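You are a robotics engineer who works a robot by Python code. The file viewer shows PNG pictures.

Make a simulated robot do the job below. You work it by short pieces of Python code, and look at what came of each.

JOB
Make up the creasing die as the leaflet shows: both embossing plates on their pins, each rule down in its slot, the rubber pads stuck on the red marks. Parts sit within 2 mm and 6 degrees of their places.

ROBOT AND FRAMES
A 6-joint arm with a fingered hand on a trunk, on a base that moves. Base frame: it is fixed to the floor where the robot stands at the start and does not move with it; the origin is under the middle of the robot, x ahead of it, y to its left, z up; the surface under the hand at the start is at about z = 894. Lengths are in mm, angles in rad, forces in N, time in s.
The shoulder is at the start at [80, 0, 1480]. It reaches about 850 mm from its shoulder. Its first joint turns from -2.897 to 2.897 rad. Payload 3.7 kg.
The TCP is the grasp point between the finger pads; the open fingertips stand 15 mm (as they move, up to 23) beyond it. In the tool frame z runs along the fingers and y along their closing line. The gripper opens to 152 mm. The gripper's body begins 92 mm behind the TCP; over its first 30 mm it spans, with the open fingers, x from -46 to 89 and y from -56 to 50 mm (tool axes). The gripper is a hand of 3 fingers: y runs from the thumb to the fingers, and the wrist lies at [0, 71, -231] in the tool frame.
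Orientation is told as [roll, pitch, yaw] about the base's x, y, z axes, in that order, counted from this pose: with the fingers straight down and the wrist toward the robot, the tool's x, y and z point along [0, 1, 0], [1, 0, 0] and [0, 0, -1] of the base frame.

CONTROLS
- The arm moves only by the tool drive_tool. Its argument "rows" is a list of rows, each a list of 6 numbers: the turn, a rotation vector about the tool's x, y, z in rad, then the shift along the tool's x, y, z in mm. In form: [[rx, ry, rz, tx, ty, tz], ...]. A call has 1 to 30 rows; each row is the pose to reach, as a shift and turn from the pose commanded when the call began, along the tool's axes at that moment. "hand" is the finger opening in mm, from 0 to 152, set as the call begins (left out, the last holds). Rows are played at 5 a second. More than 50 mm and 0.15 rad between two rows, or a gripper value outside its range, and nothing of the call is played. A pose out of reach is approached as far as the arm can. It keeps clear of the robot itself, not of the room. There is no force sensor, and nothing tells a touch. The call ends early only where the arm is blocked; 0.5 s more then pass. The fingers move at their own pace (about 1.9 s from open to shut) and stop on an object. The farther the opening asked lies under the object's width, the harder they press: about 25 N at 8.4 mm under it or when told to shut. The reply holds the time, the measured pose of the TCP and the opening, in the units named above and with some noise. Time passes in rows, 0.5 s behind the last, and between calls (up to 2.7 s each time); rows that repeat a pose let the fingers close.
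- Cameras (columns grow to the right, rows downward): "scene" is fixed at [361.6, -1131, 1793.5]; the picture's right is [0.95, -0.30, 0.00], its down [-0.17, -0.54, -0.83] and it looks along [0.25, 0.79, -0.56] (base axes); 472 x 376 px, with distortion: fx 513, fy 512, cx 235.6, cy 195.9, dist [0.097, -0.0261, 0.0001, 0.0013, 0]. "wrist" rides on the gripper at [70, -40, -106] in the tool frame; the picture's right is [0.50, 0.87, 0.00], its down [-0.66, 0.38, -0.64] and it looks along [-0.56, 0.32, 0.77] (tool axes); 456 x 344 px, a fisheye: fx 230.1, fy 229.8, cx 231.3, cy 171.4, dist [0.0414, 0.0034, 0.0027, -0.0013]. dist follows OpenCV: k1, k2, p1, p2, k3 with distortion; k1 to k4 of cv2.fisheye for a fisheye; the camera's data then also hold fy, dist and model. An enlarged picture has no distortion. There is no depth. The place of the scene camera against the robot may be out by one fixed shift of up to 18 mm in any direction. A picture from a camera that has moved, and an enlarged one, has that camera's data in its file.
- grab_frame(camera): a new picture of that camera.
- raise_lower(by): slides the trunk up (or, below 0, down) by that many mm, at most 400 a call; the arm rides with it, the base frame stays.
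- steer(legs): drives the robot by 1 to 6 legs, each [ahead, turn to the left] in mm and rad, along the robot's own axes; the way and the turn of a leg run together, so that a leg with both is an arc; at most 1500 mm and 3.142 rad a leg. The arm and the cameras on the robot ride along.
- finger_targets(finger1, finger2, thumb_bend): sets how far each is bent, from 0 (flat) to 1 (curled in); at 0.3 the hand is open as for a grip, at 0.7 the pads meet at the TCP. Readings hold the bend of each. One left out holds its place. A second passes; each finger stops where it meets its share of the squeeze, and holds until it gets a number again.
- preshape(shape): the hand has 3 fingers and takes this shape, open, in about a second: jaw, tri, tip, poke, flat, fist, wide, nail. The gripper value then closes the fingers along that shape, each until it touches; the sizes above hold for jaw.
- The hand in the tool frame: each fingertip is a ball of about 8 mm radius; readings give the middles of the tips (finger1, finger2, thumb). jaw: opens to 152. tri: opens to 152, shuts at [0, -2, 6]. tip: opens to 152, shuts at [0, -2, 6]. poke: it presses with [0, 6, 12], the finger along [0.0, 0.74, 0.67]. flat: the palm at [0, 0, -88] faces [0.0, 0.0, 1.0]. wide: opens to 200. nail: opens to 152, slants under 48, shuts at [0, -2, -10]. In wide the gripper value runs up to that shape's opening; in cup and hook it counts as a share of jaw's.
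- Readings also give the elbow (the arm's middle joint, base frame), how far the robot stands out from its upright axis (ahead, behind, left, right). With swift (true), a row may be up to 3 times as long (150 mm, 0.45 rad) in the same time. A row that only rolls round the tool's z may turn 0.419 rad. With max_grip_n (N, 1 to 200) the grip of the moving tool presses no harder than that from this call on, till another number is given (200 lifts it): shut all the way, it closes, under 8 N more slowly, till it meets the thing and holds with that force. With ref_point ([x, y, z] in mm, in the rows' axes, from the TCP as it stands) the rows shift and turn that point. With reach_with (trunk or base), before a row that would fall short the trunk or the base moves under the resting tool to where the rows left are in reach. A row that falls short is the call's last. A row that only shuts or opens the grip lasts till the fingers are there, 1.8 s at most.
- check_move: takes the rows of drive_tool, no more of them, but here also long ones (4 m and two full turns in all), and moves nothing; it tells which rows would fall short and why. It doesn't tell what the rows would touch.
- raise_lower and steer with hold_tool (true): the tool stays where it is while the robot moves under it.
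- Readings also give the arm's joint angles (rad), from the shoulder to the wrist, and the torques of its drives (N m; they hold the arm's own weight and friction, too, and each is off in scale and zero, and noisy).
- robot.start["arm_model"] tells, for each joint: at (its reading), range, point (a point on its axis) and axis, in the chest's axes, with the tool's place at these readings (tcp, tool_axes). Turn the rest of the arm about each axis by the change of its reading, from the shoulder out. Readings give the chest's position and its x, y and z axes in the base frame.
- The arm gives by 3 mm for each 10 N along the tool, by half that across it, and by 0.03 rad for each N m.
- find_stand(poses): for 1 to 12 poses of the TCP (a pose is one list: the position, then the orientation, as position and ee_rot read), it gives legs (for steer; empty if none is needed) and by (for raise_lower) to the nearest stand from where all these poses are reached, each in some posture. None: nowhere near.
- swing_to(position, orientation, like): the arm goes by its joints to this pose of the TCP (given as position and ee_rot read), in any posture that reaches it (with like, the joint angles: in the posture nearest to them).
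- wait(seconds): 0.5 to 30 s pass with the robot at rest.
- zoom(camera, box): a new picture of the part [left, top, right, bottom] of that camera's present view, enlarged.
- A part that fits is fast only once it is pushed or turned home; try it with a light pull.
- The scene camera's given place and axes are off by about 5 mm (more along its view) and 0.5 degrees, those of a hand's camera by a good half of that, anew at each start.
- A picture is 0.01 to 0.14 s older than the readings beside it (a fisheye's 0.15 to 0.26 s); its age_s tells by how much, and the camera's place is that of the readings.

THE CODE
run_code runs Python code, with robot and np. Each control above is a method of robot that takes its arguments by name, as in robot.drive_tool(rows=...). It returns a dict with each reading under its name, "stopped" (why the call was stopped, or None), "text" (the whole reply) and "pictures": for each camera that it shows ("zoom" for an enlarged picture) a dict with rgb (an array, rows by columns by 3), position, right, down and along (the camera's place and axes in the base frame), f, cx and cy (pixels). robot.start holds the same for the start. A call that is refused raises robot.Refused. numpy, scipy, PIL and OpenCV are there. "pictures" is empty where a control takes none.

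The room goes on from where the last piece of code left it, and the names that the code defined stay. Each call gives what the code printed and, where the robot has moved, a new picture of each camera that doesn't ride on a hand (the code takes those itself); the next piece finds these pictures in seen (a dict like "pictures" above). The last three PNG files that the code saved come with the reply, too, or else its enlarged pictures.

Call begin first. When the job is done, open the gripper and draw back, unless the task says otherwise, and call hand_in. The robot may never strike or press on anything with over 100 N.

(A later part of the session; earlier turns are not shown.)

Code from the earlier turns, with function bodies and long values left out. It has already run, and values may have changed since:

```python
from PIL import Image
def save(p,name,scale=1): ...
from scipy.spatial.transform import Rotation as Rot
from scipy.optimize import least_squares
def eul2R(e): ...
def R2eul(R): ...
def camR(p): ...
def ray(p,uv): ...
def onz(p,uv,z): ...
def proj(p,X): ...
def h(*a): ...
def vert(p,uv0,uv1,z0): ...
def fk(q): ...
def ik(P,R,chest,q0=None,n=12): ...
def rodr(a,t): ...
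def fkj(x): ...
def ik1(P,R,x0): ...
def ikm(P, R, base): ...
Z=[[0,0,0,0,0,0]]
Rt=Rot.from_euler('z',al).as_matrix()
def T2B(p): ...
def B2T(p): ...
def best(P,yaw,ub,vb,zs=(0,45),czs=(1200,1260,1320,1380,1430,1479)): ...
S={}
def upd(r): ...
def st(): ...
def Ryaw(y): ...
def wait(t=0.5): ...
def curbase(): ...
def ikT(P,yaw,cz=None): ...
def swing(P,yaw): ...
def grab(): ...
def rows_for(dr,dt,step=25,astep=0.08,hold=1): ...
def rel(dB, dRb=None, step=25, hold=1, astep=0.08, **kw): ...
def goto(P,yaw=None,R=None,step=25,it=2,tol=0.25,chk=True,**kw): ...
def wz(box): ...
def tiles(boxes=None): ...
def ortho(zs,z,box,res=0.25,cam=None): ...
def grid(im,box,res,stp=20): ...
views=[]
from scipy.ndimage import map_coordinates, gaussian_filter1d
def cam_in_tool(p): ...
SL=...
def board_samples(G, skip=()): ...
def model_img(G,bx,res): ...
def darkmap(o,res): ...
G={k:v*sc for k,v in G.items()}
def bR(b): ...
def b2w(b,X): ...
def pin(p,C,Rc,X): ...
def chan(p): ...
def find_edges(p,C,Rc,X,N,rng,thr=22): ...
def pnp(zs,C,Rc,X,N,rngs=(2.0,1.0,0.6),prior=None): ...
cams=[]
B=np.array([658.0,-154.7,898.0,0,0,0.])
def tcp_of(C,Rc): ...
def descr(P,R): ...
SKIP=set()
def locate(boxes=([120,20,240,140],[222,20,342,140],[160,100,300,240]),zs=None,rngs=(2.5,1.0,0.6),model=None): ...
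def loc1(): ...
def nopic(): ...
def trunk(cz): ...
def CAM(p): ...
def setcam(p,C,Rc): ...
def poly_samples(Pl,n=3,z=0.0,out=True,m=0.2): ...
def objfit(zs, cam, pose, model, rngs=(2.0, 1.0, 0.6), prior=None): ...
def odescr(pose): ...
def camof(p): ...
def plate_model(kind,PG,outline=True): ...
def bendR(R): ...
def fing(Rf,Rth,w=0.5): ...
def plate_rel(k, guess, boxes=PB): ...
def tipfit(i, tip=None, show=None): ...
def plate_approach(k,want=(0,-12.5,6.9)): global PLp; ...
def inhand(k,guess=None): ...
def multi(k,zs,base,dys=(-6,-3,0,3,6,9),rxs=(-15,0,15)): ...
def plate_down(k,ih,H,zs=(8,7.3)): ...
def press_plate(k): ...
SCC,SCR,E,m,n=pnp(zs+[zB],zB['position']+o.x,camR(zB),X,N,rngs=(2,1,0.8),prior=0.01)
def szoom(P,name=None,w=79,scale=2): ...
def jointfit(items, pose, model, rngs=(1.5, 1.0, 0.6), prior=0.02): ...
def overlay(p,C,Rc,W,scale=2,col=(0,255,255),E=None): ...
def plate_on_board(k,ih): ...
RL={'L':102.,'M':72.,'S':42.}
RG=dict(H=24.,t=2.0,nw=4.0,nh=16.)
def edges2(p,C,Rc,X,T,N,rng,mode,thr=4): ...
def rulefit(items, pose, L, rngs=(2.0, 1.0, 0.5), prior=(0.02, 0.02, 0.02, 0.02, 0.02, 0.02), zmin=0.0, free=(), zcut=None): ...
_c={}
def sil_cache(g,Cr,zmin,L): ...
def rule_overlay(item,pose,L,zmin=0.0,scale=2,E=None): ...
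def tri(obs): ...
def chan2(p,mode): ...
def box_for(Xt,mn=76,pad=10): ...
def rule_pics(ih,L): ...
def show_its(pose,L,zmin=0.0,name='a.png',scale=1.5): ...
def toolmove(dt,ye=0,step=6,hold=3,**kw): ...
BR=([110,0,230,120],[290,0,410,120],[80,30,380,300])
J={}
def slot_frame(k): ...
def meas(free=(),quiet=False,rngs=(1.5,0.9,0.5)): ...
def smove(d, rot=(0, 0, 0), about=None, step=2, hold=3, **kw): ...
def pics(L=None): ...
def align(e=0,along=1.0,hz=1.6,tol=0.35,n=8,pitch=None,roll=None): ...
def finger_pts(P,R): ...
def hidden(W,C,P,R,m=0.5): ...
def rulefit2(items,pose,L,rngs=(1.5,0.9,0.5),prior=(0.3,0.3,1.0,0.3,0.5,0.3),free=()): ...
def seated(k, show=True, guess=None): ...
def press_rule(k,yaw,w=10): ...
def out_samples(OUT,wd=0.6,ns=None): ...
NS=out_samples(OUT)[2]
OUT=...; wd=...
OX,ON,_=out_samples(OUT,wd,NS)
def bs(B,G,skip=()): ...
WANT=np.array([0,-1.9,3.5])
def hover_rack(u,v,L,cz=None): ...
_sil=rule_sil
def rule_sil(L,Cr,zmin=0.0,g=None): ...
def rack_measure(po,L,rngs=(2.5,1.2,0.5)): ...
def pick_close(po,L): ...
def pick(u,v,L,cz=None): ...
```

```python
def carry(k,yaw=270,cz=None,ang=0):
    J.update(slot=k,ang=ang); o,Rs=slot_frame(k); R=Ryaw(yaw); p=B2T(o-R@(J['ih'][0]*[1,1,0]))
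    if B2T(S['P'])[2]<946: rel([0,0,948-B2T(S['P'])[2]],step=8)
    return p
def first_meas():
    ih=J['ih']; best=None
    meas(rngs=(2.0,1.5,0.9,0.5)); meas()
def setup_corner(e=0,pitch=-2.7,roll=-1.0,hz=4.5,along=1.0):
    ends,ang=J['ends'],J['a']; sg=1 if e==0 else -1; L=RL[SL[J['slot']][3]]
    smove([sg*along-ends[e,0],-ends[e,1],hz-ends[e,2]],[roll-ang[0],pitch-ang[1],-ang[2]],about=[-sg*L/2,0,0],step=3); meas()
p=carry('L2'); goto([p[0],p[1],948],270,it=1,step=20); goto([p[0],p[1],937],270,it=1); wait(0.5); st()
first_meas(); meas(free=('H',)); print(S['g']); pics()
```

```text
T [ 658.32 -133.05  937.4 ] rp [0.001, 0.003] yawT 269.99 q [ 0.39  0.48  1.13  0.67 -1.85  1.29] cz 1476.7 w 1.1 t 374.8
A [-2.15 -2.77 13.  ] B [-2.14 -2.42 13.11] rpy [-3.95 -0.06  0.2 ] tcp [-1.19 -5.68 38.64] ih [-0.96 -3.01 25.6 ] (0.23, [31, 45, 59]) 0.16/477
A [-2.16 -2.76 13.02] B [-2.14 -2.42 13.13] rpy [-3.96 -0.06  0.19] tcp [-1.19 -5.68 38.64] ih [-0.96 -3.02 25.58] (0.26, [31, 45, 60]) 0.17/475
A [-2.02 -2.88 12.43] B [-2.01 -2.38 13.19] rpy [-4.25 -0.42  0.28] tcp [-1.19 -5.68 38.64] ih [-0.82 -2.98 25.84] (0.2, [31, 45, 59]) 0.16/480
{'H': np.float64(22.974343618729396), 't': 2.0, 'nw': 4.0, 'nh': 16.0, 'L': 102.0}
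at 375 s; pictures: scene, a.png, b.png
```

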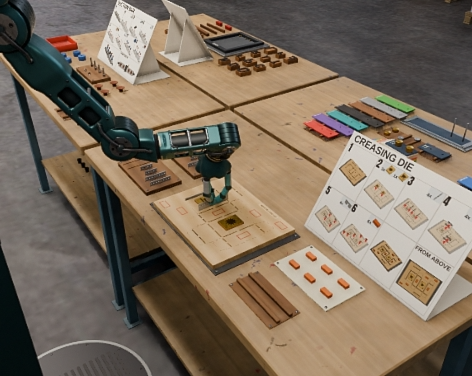

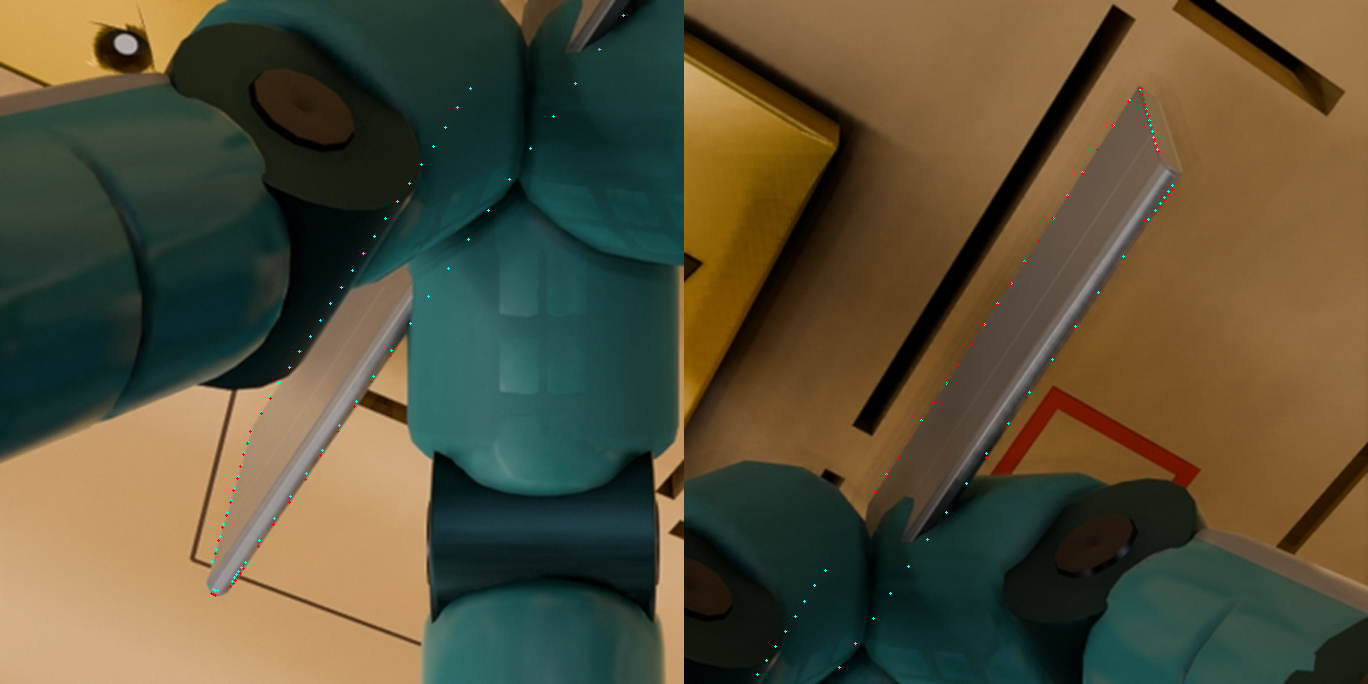

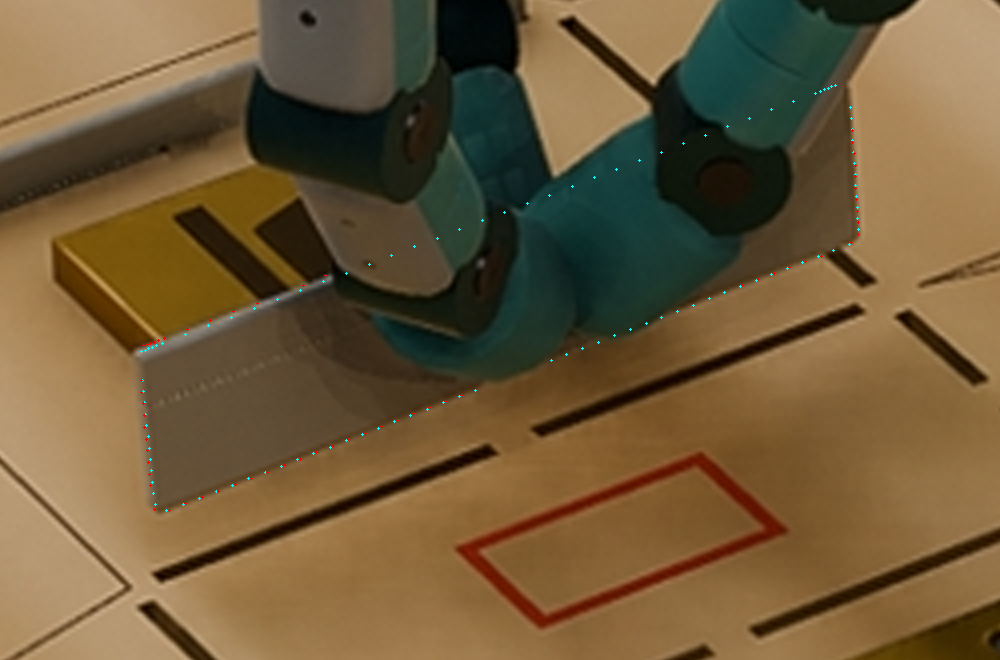

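```python
RG['H']=22.9; _c.clear()
def enter(e=0,depth=1.4):
    # lower until the low corner is in; back off and line up again if it lands on the board
    for attempt in range(5):
        align(e,along=J.get('along',1.0))
        t0=J['tcp'][2]; z0=J['ends'][e,2]; cmd=0
        for i in range(6):
            c=J['ends'][e]
            if c[2]<-depth: return True
            blocked=(c[2]-z0)-(J['tcp'][2]-t0)>0.9 or ((c[2]-z0)-cmd>2.6 and c[2]>-0.7)
            if blocked and c[2]>-0.8: break
            lat=-0.5*c[1] if abs(c[1])>0.35 else 0
            dz=-min(1.5,max(0.9,c[2]+depth+0.2)); cmd+=dz
            smove([0,lat,dz],step=1); meas()
        if J['ends'][e,2]<-depth: return True
        print('did not enter; back off'); smove([0,0,3],step=1.5); meas()
    return False
def seat(e=0):
    sg=1 if e==0 else -1
    for i in range(5):
        x=sg*J['ends'][1-e,0]
        if x<0.15: break
        smove([-sg*min(0.9,x+0.25),-0.5*J['ends'][1-e,1],0],hold=4); meas()
    for i in range(6):
        c=J['ends'][1-e]
        if c[2]<-1.0: return True
        if J['tcp'][2]<20.5 or (i>=4 and c[2]>-0.4): break
        x=sg*c[0]; dx=-sg*0.5 if x>0.15 else 0
        rot=[0,-0.35*J['a'][1] if i>0 else 0,0]
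        smove([dx,-0.5*c[1] if abs(c[1])>0.25 else 0,-1.2],rot,about=[0,0,0],step=1); meas()
    return J['ends'][1-e,2]<-1.0
def finish(zt=20.3):
    for i in range(3):
        a=J['a']; dz=max(-1.8,zt-J['tcp'][2])
        if dz>-0.5 and abs(a[1])<1.2: break
        smove([0,0,min(dz,0)],[np.clip(-a[0],-1,1)*(abs(a[0])>1),np.clip(-a[1],-1.2,1.2)*(abs(a[1])>0.5),0],about=[0,0,0],step=1); meas()
def release():
    upd(robot.drive_tool(rows=Z*4,hand=10)); rel([0,0,14],step=5); t=seated(J['slot']); print('top',t); return t
meas(); setup_corner(); ok=enter(); print(ok)
if ok: ok=seat(); print(ok)
if ok: finish()
pics()
```

```text
A [-2.05 -2.88 12.48] B [-2.03 -2.39 13.18] rpy [-4.24 -0.39  0.27] tcp [-1.19 -5.68 38.64] ih [-0.84 -2.98 25.82] (0.23, [31, 45, 60]) 0.16/477
A [ 1.45 -0.01  4.14] B [1.38 0.44 8.5 ] rpy [-1.17 -2.44  0.25] tcp [ 1.31 -4.5  32.08] ih [-0.84 -3.22 25.98] (0.34, [30, 25, 53]) 0.15/470
A [1.53 0.77 2.19] B [1.5  1.24 5.78] rpy [ 0.96 -2.01  0.26] tcp [ 1.28 -4.37 30.05] ih [-0.72 -3.87 26.32] (0.33, [29, 44, 39]) 0.15/454
A [0.85 0.78 2.1 ] B [0.86 1.09 4.92] rpy [ 3.13 -1.58  0.17] tcp [ 0.68 -5.21 29.76] ih [-0.78 -4.63 26.55] (0.34, [29, 40, 34]) 0.15/464
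A [0.88 0.76 2.22] B [0.89 1.15 4.91] rpy [ 3.32 -1.5   0.21] tcp [ 0.75 -5.25 29.84] ih [-0.82 -4.69 26.57] (0.26, [28, 40, 34]) 0.17/473
A [0.42 0.74 2.02] B [0.45 0.96 4.07] rpy [ 5.67 -1.14  0.11] tcp [ 0.18 -6.16 29.58] ih [-0.72 -5.48 26.89] (0.27, [26, 39, 33]) 0.15/464
A [1.55 0.71 1.93] B [1.57 0.81 3.46] rpy [ 7.2  -0.85  0.04] tcp [ 1.12 -6.74 29.41] ih [-0.54 -5.95 27.09] (0.25, [23, 41, 34]) 0.15/454
A [1.58 0.76 1.82] B [1.6  0.79 3.45] rpy [ 7.02 -0.91 -0.  ] tcp [ 1.04 -6.7  29.36] ih [-0.43 -5.93 27.11] (0.26, [23, 40, 31]) 0.15/466
A [1.52 0.63 1.56] B [1.5  1.05 4.84] rpy [ 8.93 -1.84  0.22] tcp [ 0.52 -7.56 29.08] ih [ 0.04 -6.9  26.34] (0.28, [17, 40, 26]) 0.14/458
A [1.51 0.63 1.62] B [1.47 0.99 4.79] rpy [ 9.02 -1.77  0.18] tcp [ 0.56 -7.59 29.1 ] ih [-0.02 -6.9  26.36] (0.2, [17, 40, 27]) 0.15/464
A [1.3  0.57 1.48] B [1.24 1.04 5.07] rpy [11.24 -2.01  0.25] tcp [ 0.02 -8.48 28.9 ] ih [ 0.32 -7.79 26.15] (0.21, [16, 40, 26]) 0.15/458
A [0.98 0.32 0.92] B [0.98 0.61 2.4 ] rpy [10.63 -0.83  0.14] tcp [ 0.21 -8.6  27.33] ih [-0.16 -7.57 26.15] (0.18, [17, 42, 27]) 0.16/455
did not enter; back off
A [1.74 0.65 2.74] B [1.69 1.21 5.75] rpy [11.85 -1.69  0.3 ] tcp [ 0.2  -8.65 29.59] ih [ 0.59 -8.1  25.9 ] (0.18, [15, 37, 25]) 0.14/450
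A [1.68 0.44 1.73] B [1.63 1.1  5.21] rpy [13.74 -1.96  0.35] tcp [-0.16 -9.59 28.41] ih [ 0.91 -8.9  25.54] (0.13, [15, 35, 23]) 0.16/453
A [1.16 1.17 1.62] B [1.14 0.73 4.13] rpy [15.52 -1.41 -0.27] tcp [-1.51 -9.94 28.01] ih [ 1.65 -9.45 25.8 ] (0.32, [18, 34, 17]) 0.14/451
A [1.28 1.35 2.86] B [1.28 0.76 4.15] rpy [17.85 -0.73 -0.35] tcp [ -0.49 -10.54  28.91] ih [  0.74 -10.13  26.08] (0.43, [21, 38, 21]) 0.15/452
A [-0.43 -4.19 -1.72] B [-0.43 -4.33 -3.07] rpy [ 9.89  0.75 -0.1 ] tcp [ -0.56 -12.    27.23] ih [-0.94 -6.01 30.  ] (0.32, [18, 14, 3]) 0.15/441
A [1.65 0.07 0.14] B [1.56 1.05 4.66] rpy [ 8.78 -2.55  0.53] tcp [ 0.7  -6.99 31.23] ih [-0.14 -5.88 29.23] (0.2, [18, 43, 9]) 0.15/466
A [ 2.04  0.39 -0.27] B [1.73 1.54 7.86] rpy [11.77 -4.58  0.63] tcp [ 0.18 -7.87 31.86] ih [ 0.62 -7.21 28.57] (0.26, [18, 43, 4]) 0.14/468
A [0.09 2.12 1.7 ] B [0.07 0.27 3.86] rpy [17.08 -1.22 -1.06] tcp [-1.2  -8.72 33.31] ih [-0.05 -8.17 31.06] (0.95, [19, 35, 4]) 0.15/483
A [1.33 0.8  2.01] B [1.31 1.01 5.07] rpy [19.47 -1.73  0.09] tcp [ 0.4  -9.82 34.17] ih [-0.24 -8.95 31.21] (0.31, [20, 41, 13]) 0.16/480
A [ 0.28  0.25 -0.58] B [0.2  0.89 4.12] rpy [21.56 -2.65  0.33] tcp [ -0.71 -10.89  32.2 ] ih [-0.2  -9.69 31.05] (0.15, [16, 36, 6]) 0.15/471
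A [ 0.6  -0.52 -1.22] B [ 0.62 -0.86 -0.03] rpy [15.84 -0.68 -0.22] tcp [-0.09 -9.97 31.02] ih [-0.48 -7.45 32.13] (0.38, [17, 15, 2]) 0.15/472
A [ 1.22 -2.36 -0.39] B [ 1.   -1.16  6.5 ] rpy [11.79 -3.88  0.64] tcp [ -0.62 -10.94  29.79] ih [ 0.72 -7.64 27.26] (0.31, [20, 17, 2]) 0.15/447
did not enter; back off
A [ 2.58 -4.89  2.49] B [ 2.08 -2.81 12.58] rpy [ 5.   -5.69  1.15] tcp [ -0.11 -10.8   33.19] ih [ 1.48 -5.48 26.08] (0.45, [21, 20, 12]) 0.15/468
A [1.34 1.31 0.37] B [ 0.73  2.02 11.77] rpy [ 6.5  -6.43  0.37] tcp [-1.94 -5.75 32.01] ih [ 1.88 -5.98 26.41] (0.47, [19, 41, 7]) 0.14/483
A [ 1.71  1.72 -0.25] B [ 1.08  1.64 11.37] rpy [11.85 -6.55 -0.07] tcp [-1.63 -7.27 32.72] ih [ 1.78 -7.46 27.71] (0.78, [19, 40, 5]) 0.14/489
A [0.29 2.08 0.35] B [-0.1   1.23  9.5 ] rpy [17.16 -5.16 -0.51] tcp [-2.28 -8.63 34.08] ih [ 1.02 -8.67 29.76] (0.83, [19, 39, 5]) 0.15/491
A [-0.74  2.45  2.64] B [-0.79  0.5   5.95] rpy [23.79 -1.88 -1.14] tcp [ -1.6  -10.24  35.63] ih [-0.54 -9.93 31.95] (0.61, [19, 35, 23]) 0.15/474
A [1.06 0.75 1.25] B [1.05 0.84 4.1 ] rpy [25.95 -1.62  0.01] tcp [  0.45 -11.56  34.73] ih [ -0.6  -10.51  32.7 ] (0.35, [17, 37, 15]) 0.15/469
A [1.   0.72 0.81] B [1.   0.72 3.49] rpy [26.11 -1.52 -0.03] tcp [  0.46 -11.58  34.58] ih [ -0.67 -10.43  33.08] (0.4, [19, 37, 8]) 0.14/466
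A [ 4.22 -1.74  5.83] B [ 3.84 -0.32 14.97] rpy [19.41 -5.17  0.77] tcp [  0.89 -13.06  35.45] ih [  2.19 -10.6   25.79] (0.64, [20, 18, 2]) 0.15/458
A [0.26 1.04 3.99] B [-0.28  2.4  14.81] rpy [19.93 -6.11  0.73] tcp [ -3.57 -11.47  31.31] ih [  2.62 -11.96  22.74] (0.26, [21, 35, 4]) 0.14/452
A [-0.61  0.94  2.71] B [-1.    2.02 12.18] rpy [20.   -5.35  0.58] tcp [ -3.3  -11.72  29.55] ih [  1.56 -11.94  22.89] (0.21, [21, 38, 2]) 0.15/441
A [0.53 0.91 1.72] B [ 0.24  1.63 10.2 ] rpy [21.51 -4.78  0.37] tcp [ -2.47 -12.33  28.3 ] ih [  1.89 -12.33  23.17] (0.26, [20, 35, 5]) 0.15/446
A [-0.68  0.98  2.12] B [-0.8   1.35  8.26] rpy [23.54 -3.47  0.18] tcp [ -3.11 -13.16  27.15] ih [  1.42 -13.08  22.81] (0.24, [19, 36, 11]) 0.15/436
did not enter; back off
A [-0.41  1.1   3.63] B [-0.6   1.74 10.92] rpy [24.71 -4.12  0.33] tcp [ -3.09 -13.18  29.44] ih [  1.62 -13.34  23.03] (0.3, [21, 35, 5]) 0.14/442
A [4.8  0.72 2.19] B [ 3.7   2.49 17.5 ] rpy [25.3  -8.65  0.98] tcp [ -1.01 -14.43  27.53] ih [  4.28 -15.11  18.73] (0.19, [20, 37, 1]) 0.15/431
A [1.64 1.55 3.23] B [ 0.31  2.28 20.  ] rpy [29.87 -9.49  0.4 ] tcp [ -5.29 -15.91  26.96] ih [  5.03 -17.15  16.53] (0.51, [19, 32, 10]) 0.15/439
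A [5.46 0.62 3.59] B [ 2.37  2.91 28.58] rpy [ 31.62 -14.21   1.32] tcp [ -6.28 -17.77  26.2 ] ih [  8.89 -19.37  11.55] (0.16, [19, 34, 1]) 0.15/430
A [-2.91 -6.52  0.99] B [-4.56 -7.33 19.59] rpy [ 15.36 -10.53  -0.47] tcp [-11.3  -19.82  25.53] ih [  6.14 -12.43  16.23] (0.27, [20, 16, 0]) 0.16/434
A [-1.39  0.37  2.41] B [-2.37 -1.56 16.91] rpy [15.55 -8.19 -1.1 ] tcp [ -8.02 -13.56  25.47] ih [  4.72 -12.41  16.73] (0.28, [23, 15, 0]) 0.14/437
A [4.73 1.87 5.58] B [ 2.79  3.43 25.69] rpy [ 16.62 -11.39   0.89] tcp [ -4.78 -12.32  25.38] ih [  7.51 -14.73  10.89] (0.52, [24, 36, 1]) 0.14/440
A [4.81 1.89 7.12] B [ 1.92  3.62 31.47] rpy [ 20.32 -13.83   0.99] tcp [ -6.96 -14.06  24.56] ih [  9.18 -16.95   6.72] (0.43, [20, 35, 4]) 0.15/435
A [ 0.09  0.53 -2.69] B [-3.24 -4.82 22.91] rpy [ 23.22 -14.55  -3.12] tcp [-12.27 -17.6   15.99] ih [  9.32 -15.78   7.2 ] (0.34, [5, 3, 6]) 0.17/384
True
False
at 428 s; pictures: scene, a.png, b.png
```

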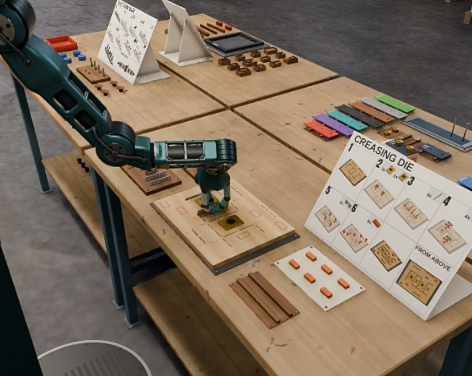

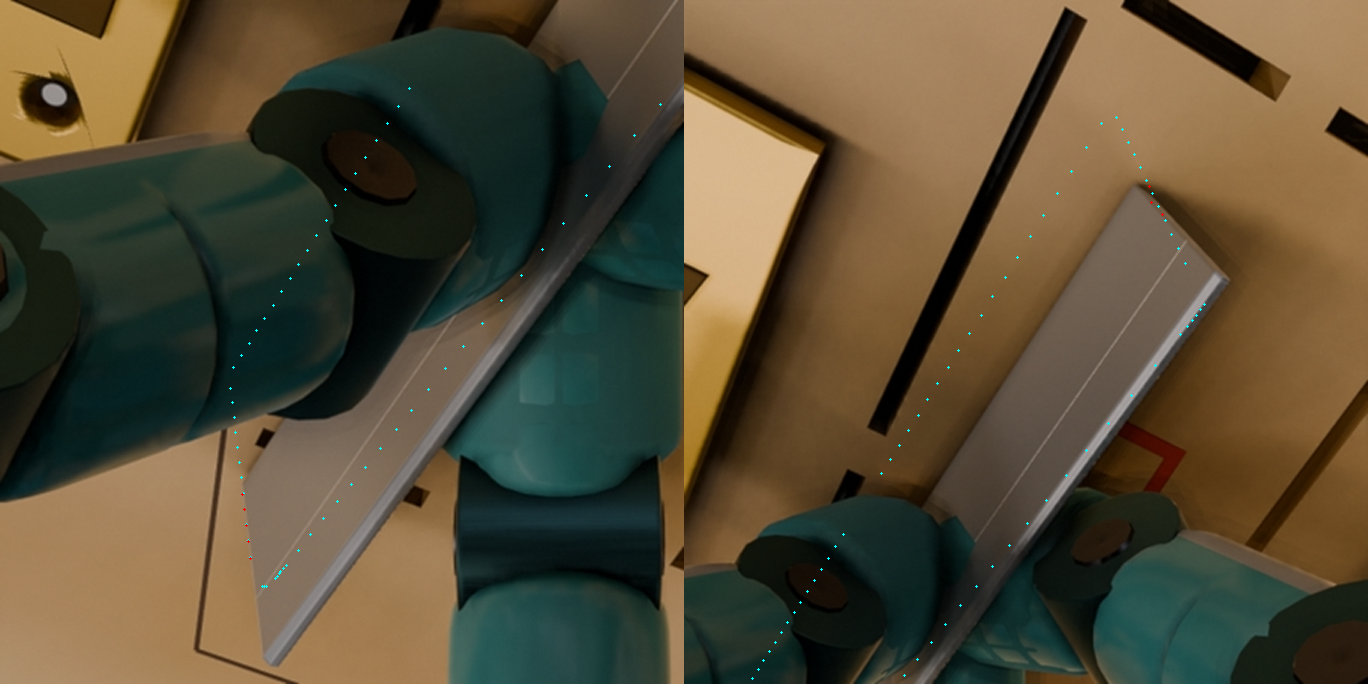

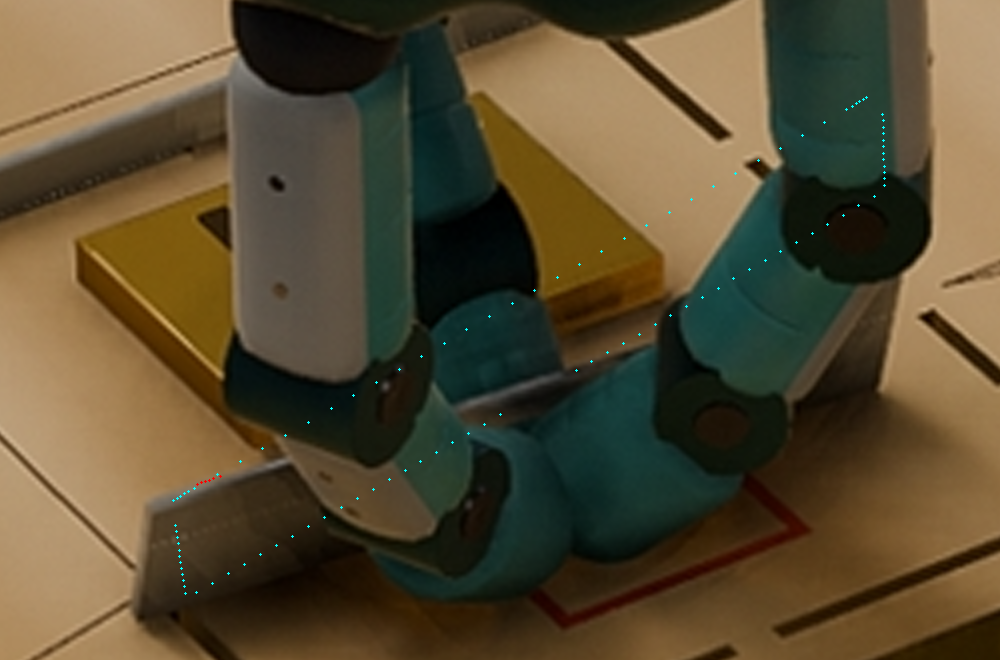

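```python
r=wait(1); print(r['fingertips'],r['joint torques'],r['grip_width']); d=locate(BR); print(d,S['fit'])
cam=(S['C'],S['Rc']); za=wz([160,70,320,230]); save(za,'a.png',2); z3=szoom([648,-142,905]); save(z3,'b.png',2)
save(grab()[0],'c.png',2)
```

```text
[[6.0, 3.3, 4.9], [-5.2, 2.6, 6.2], [-0.3, -7.5, 5.1]] [0.24, 12.32, 1.71, 4.67, 0.36, -0.2, 0.02] 1.5
[ 645.71 -147.27  913.98    2.13    3.48  265.98] (np.float64(0.17), 383)
at 429 s; pictures: scene, a.png, b.png, c.png
```

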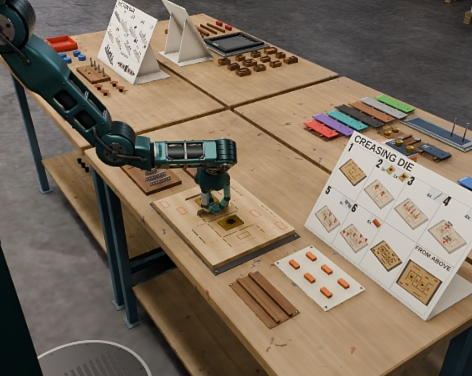

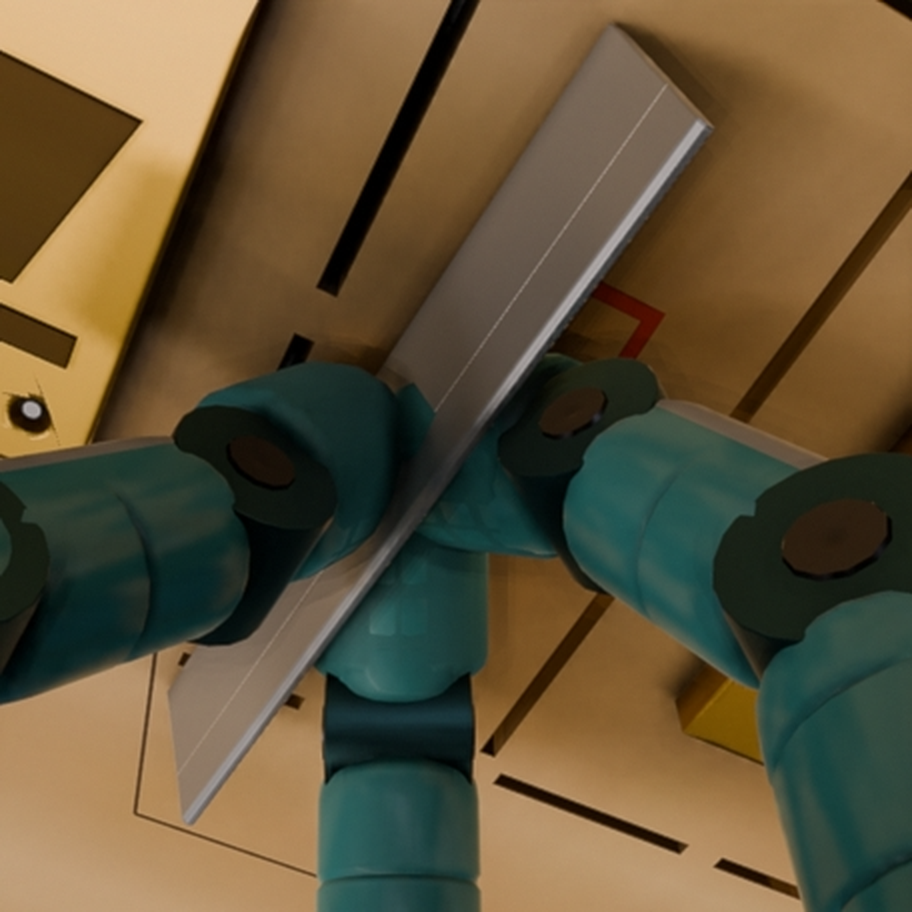

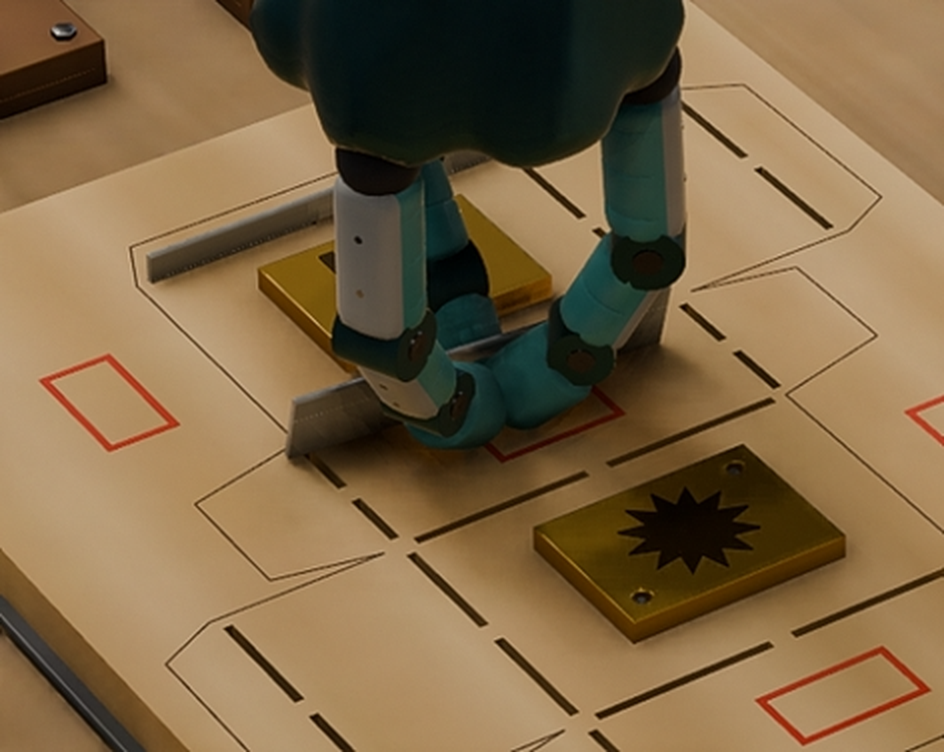

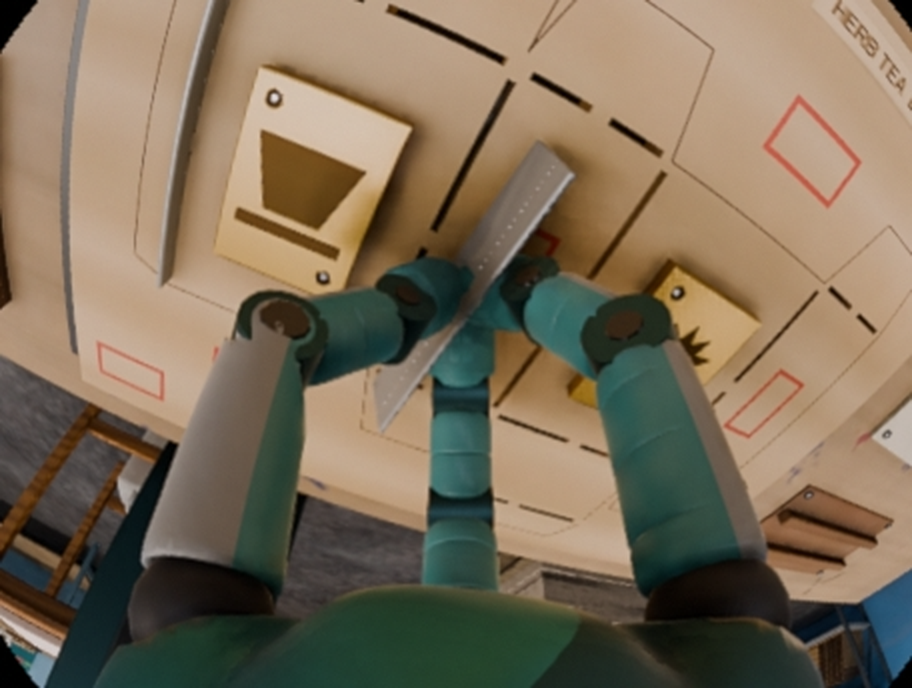

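```python
def cornerfit(obs,po):
    def f(x):
        R2=Rot.from_rotvec(x[3:]/30).as_matrix()@po[1]; return np.concatenate([w*(pin(p,C,Rc,(R2@np.array(X,float)+po[0]+x[:3])[None])[0]-np.array(uv).ravel()) for p,C,Rc,X,uv,w in obs])
    o=least_squares(f,np.zeros(6)); print('corner residuals',o.fun); return (po[0]+o.x[:3],Rot.from_rotvec(o.x[3:]/30).as_matrix()@po[1])
obs=[(za,*cam,[51,1,0],h([613,23]),1),(za,*cam,[51,0,22.9],h([708,122]),1),(za,*cam,[-51,1,0],h([169,692]),1),(za,*cam,[-51,0,22.9],h([188,824]),1),
     (z3,SCC,SCR,[-51,0,22.9],h([294,401]),1),(z3,SCC,SCR,[-51,-1,0],h([290,458]),1),(z3,SCC,SCR,[51,-1,0],h([661,342]),1)]
po=cornerfit(obs,(T2B([646,-140,898]),Rt@Rot.from_euler('x',20,degrees=True).as_matrix())); print(odescr(po))
P,R=S['vP'],S['vR']; ih=(R.T@(po[0]-P),R.T@po[1]); print(ih[0])
rel([0,0,3],step=1); rel([0,0,5],step=1.5); r=wait(1); print(r['fingertips'],r['grip_width'])
d=locate(BR); print(d); cam=(S['C'],S['Rc']); za=wz([160,70,320,230]); save(za,'a.png',2); z3=szoom([648,-142,905]); save(z3,'b.png',2)
```

```text
corner residuals [-0.37 -1.05  0.2   0.85  0.73 -0.97 -0.12  0.78 -0.05 -2.09 -0.52  1.36 -0.25  0.76]
[ 648.16 -139.57  898.67   15.22    0.04   -5.14]
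[ 1.32 -6.91 15.81]
[[6.0, 3.3, 4.9], [-5.2, 2.6, 6.2], [-0.3, -7.5, 5.1]] 1.5
[ 645.93 -146.59  919.95    2.02    3.43  265.94]
at 433 s; pictures: scene, a.png, b.png
```

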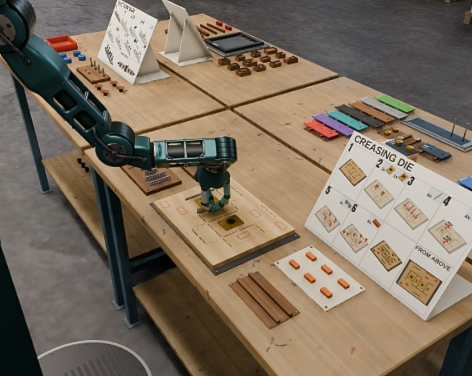

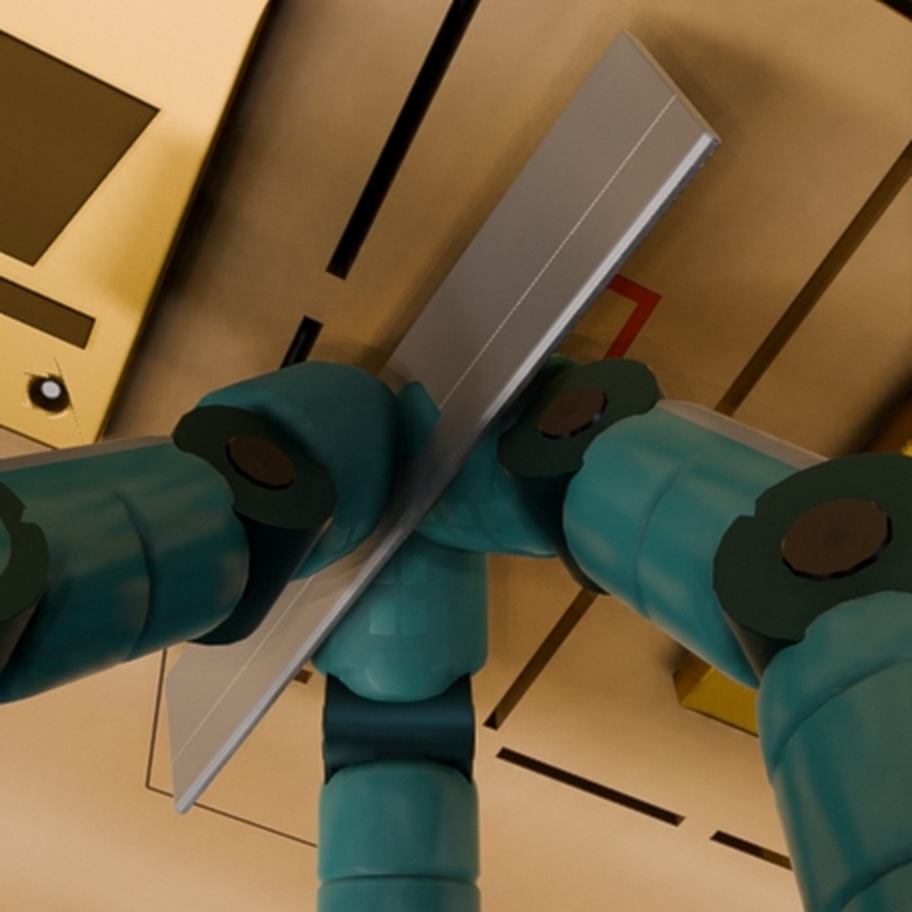

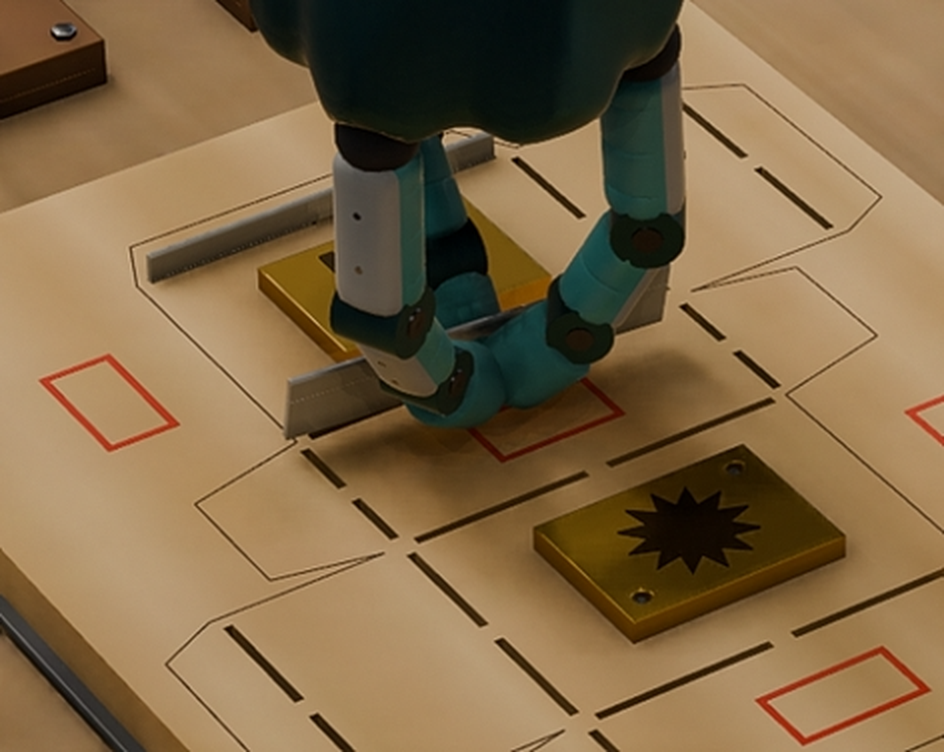

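```python
def edges_first(p,C,Rc,X,T,N,rng,thr=2.2):
    # first colour step met when going outward from inside the rule's face
    chan2(p,'chroma')
    if 'f32' not in p: p['f32']=[np.asarray(p['rgb'],np.float32)[...,c].copy() for c in range(3)]
    H,W=p['f32'][0].shape
    uv=pin(p,C,Rc,X); t=pin(p,C,Rc,X+0.1*T)-uv; t/=np.linalg.norm(t,axis=1,keepdims=True); nn=np.c_[-t[:,1],t[:,0]]
    nn*=np.sign((nn*(pin(p,C,Rc,X+0.1*N)-uv)).sum(1))[:,None]; ppm=p['f']/((X-C)@Rc[:,2]); out=[]; ks=np.arange(-3,4)
    for i in np.where((uv[:,0]>6)&(uv[:,0]<W-7)&(uv[:,1]>6)&(uv[:,1]<H-7)&(ppm>0))[0]:
        r=max(2.0,rng*ppm[i]); ss=np.arange(-r-1,r+1.01,0.25); pts=uv[i]+ss[:,None]*nn[i]
        if pts.min()<3 or pts[:,0].max()>W-4 or pts[:,1].max()>H-4: continue
        if p['teal2'][pts[:,1].astype(int),pts[:,0].astype(int)].any(): continue
        yy=pts[:,1][None]+ks[:,None]*t[i,1]; xx=pts[:,0][None]+ks[:,None]*t[i,0]
        pr=np.array([map_coordinates(g,[yy,xx],order=1).mean(0) for g in p['f32']])
        d=np.linalg.norm(gaussian_filter1d(pr,3,order=1,axis=1,mode='nearest')*4,axis=0); th=max(2*thr,0.22*d[4:-4].max())
        js=[j for j in range(5,len(d)-5) if d[j]>th and d[j]>=d[j-1] and d[j]>d[j+1]]
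        if not js: continue
        j=js[0]; c=pr[:,max(0,j-10)]
        if c[0]-c[2]>0.42*c[0] or c.sum()<90: continue   # the inner side must look like steel
        o=0.5*(d[j-1]-d[j+1])/(d[j-1]-2*d[j]+d[j+1]+1e-9)
        out.append([i,*(uv[i]+(ss[j]+0.25*o)*nn[i]),*nn[i],ppm[i]])
    return np.array(out).reshape(-1,6)
def rulefit2(items,pose,L,rngs=(1.5,0.9,0.5),prior=(0.3,0.3,1.0,0.3,0.5,0.3),free=()):
    t,Ro=pose; t0,Ro0=pose; g=dict(RG); g['L']=L; prior=np.array(prior)
    for rng in rngs:
        Cs=[Ro.T@(C-t) for p,C,Rc,w,m in items]; E=[]
        for (p,C,Rc,w,m),Cr in zip(items,Cs):
            X,T,N,K=rule_sil(g['L'],Cr,0.0,g); W=X@Ro.T+t; hz=W[:,2]-B[2]; kk=lambda e:K[e[:,0].astype(int)]
            ok=hz>np.where(K==1,3.5 if m=='red' else -0.3,2.0 if m=='red' else 0.5)
            e=edges2(p,Cr,Ro.T@Rc,X,T,N,rng,m,thr=2.5 if m=='red' else 3)
            if m=='red':
                ok&=~hidden(W,C,S['vP'],S['vR']); e2=edges2(p,Cr,Ro.T@Rc,X,T,N,rng,'chroma',thr=3); e=np.vstack([e[kk(e)!=0],e2[kk(e2)==0]])
            elif m=='chroma':
                e2=edges_first(p,Cr,Ro.T@Rc,X,T,N,min(rng,1.2)); e=np.vstack([e[~np.isin(kk(e),(1,2))],e2[np.isin(kk(e2),(1,2))]])
            E.append(e[ok[e[:,0].astype(int)]])
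        x0=np.r_[Ro0.T@(t-t0),Rot.from_matrix(Ro0.T@Ro).as_rotvec()*30]
        def f(x):
            R2=Ro@Rot.from_rotvec(x[3:6]/30).as_matrix(); t2=t+Ro@x[:3]; g2=dict(g); g2.update({k:g[k]+x[6+i] for i,k in enumerate(free)}); r=[]
            for (p,C,Rc,w,m),e,Cr in zip(items,E,Cs):
                if len(e):
                    X=sil_cache(g2,Cr,0.0,L)[e[:,0].astype(int)]; r.append(w*((pin(p,C,Rc,X@R2.T+t2)-e[:,1:3])*e[:,3:5]).sum(1))
            return np.concatenate(r+[(x[:6]+x0)*prior,x[6:]*0.05])
        o=least_squares(f,np.zeros(6+len(free)),loss='cauchy',f_scale=max(0.6,rng))
        t=t+Ro@o.x[:3]; Ro=Ro@Rot.from_rotvec(o.x[3:6]/30).as_matrix(); g.update({k:g[k]+o.x[6+i] for i,k in enumerate(free)})
    S['E']=E; S['g']=g; S['J']=o.jac
    return (t,Ro),(round(float(np.median(np.abs(o.fun))),2),[len(e) for e in E])
class Halt(Exception): pass
def ihdiff():
    a,b=J['ih0'],J['ih']; return b[0]-a[0],np.degrees(Rot.from_matrix(a[1].T@b[1]).as_rotvec())
def gm(lim=1.3,alim=3.0):
    meas(); dt,dr=ihdiff()
    if np.abs(dt).max()>lim or np.abs(dr).max()>alim: pics(); raise Halt('rule moved in the hand: %s %s'%(dt,dr))
obs=[(za,*cam,[51,1,0],h([624,31]),1),(za,*cam,[51,0,22.9],h([715,136]),1),(za,*cam,[-51,1,0],h([166,680]),1),(za,*cam,[-51,0,22.9],h([181,812]),1),
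     (z3,SCC,SCR,[-51,0,22.9],h([289,380]),1),(z3,SCC,SCR,[-51,-1,0],h([286,439]),1),(z3,SCC,SCR,[51,-1,0],h([662,320]),1)]
po=cornerfit(obs,(po[0]+[0,0,6],po[1])); print(odescr(po)); P,R=S['vP'],S['vR']; J['ih']=(R.T@(po[0]-P),R.T@po[1]); J['slot']='L2'
meas(); meas(); pics()
```

```text
corner residuals [-0.07 -1.63  0.03  1.01  0.41 -0.76 -0.57  1.37 -0.22 -1.1   0.19  1.45  0.07  1.06]
[ 648.53 -138.99  904.26   14.65   -1.24   -6.37]
A [-9.26 -3.45  4.75] B [ -9.91 -14.62   7.7 ] rpy [15.54 -1.66 -6.29] tcp [-12.08 -16.89  21.94] ih [ 1.36 -7.06 16.23] (0.22, [32, 41, 41]) 0.16/417
A [-9.25 -3.45  4.73] B [ -9.91 -14.61   7.71] rpy [15.54 -1.68 -6.28] tcp [-12.08 -16.89  21.94] ih [ 1.36 -7.06 16.24] (0.19, [32, 41, 41]) 0.16/416
at 433 s; pictures: a.png, b.png
```

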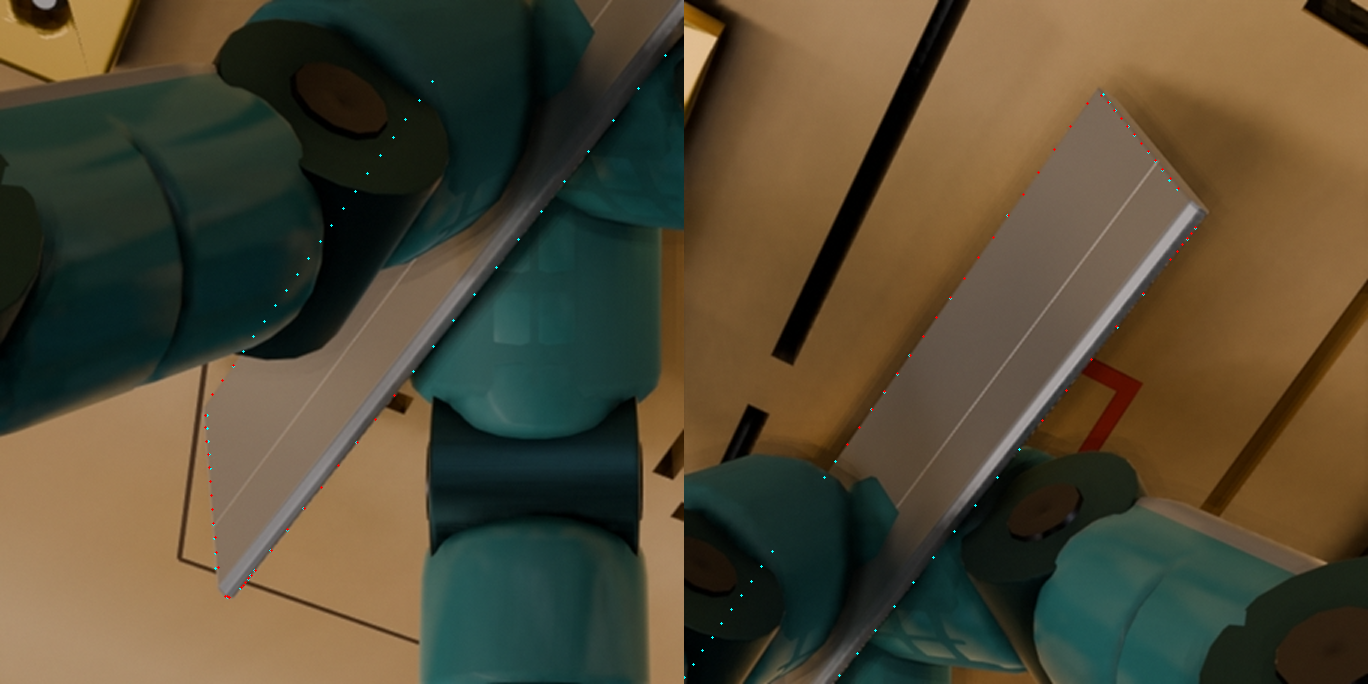

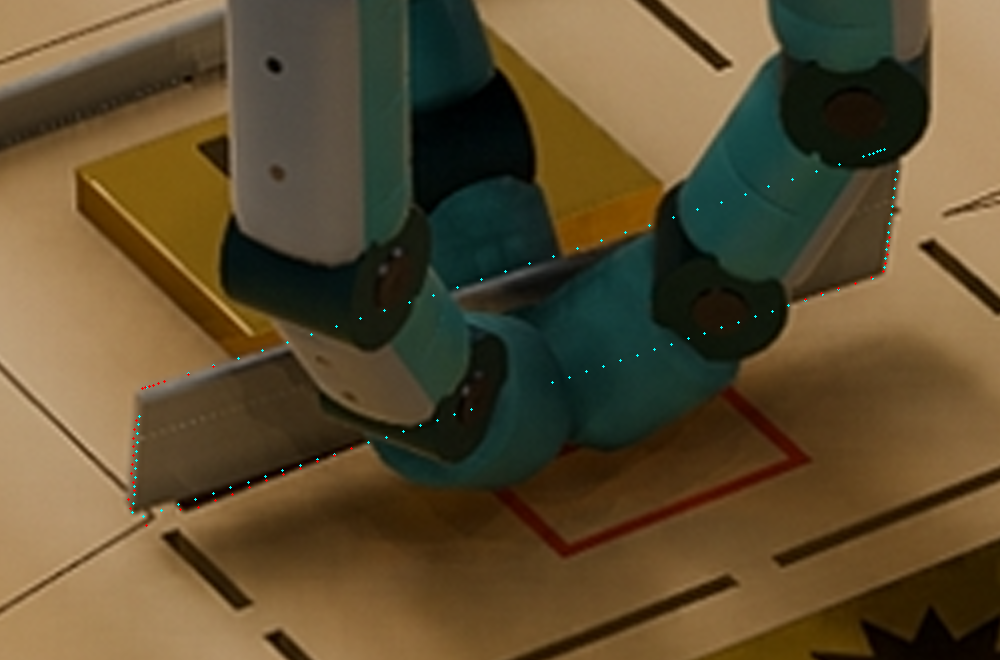

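```python
J['ih0']=J['ih']; c=J['ends'].mean(0); a=J['a']
smove([-c[0],-22-c[1],5-c[2]],[-5.5,-a[1],-a[2]],about=[0,0,0],step=3); gm(); print(J['d'])
a=J['a']
if abs(a[1])>0.5: smove([0,0,0],[0,-a[1],0],about=[0,0,0]); gm()
smove([0,0,0.8-J['ends'][:,2].mean()],step=1); gm(); print(J['d'],S['r']['joint torques'])
pics()
```

```text
A [ -0.48 -22.08   4.04] B [ -0.49 -22.68   3.85] rpy [10.29  0.1  -0.34] tcp [ -1.65 -28.95  20.51] ih [ 1.29 -7.07 16.35] (0.13, [32, 41, 32]) 0.16/424
[ 656.35 -158.65  918.51    0.36   -1.91  271.96]
A [ -0.44 -22.21   2.39] B [ -0.44 -23.03   1.81] rpy [10.57  0.32 -0.46] tcp [ -1.46 -29.05  19.16] ih [ 1.12 -6.96 16.85] (0.12, [32, 40, 27]) 0.16/430
[ 656.54 -158.75  917.16    0.41   -1.93  271.96] [-0.26, 17.66, 0.92, 5.83, 0.71, -0.21, -0.19]
at 436 s; pictures: scene, a.png, b.png
```

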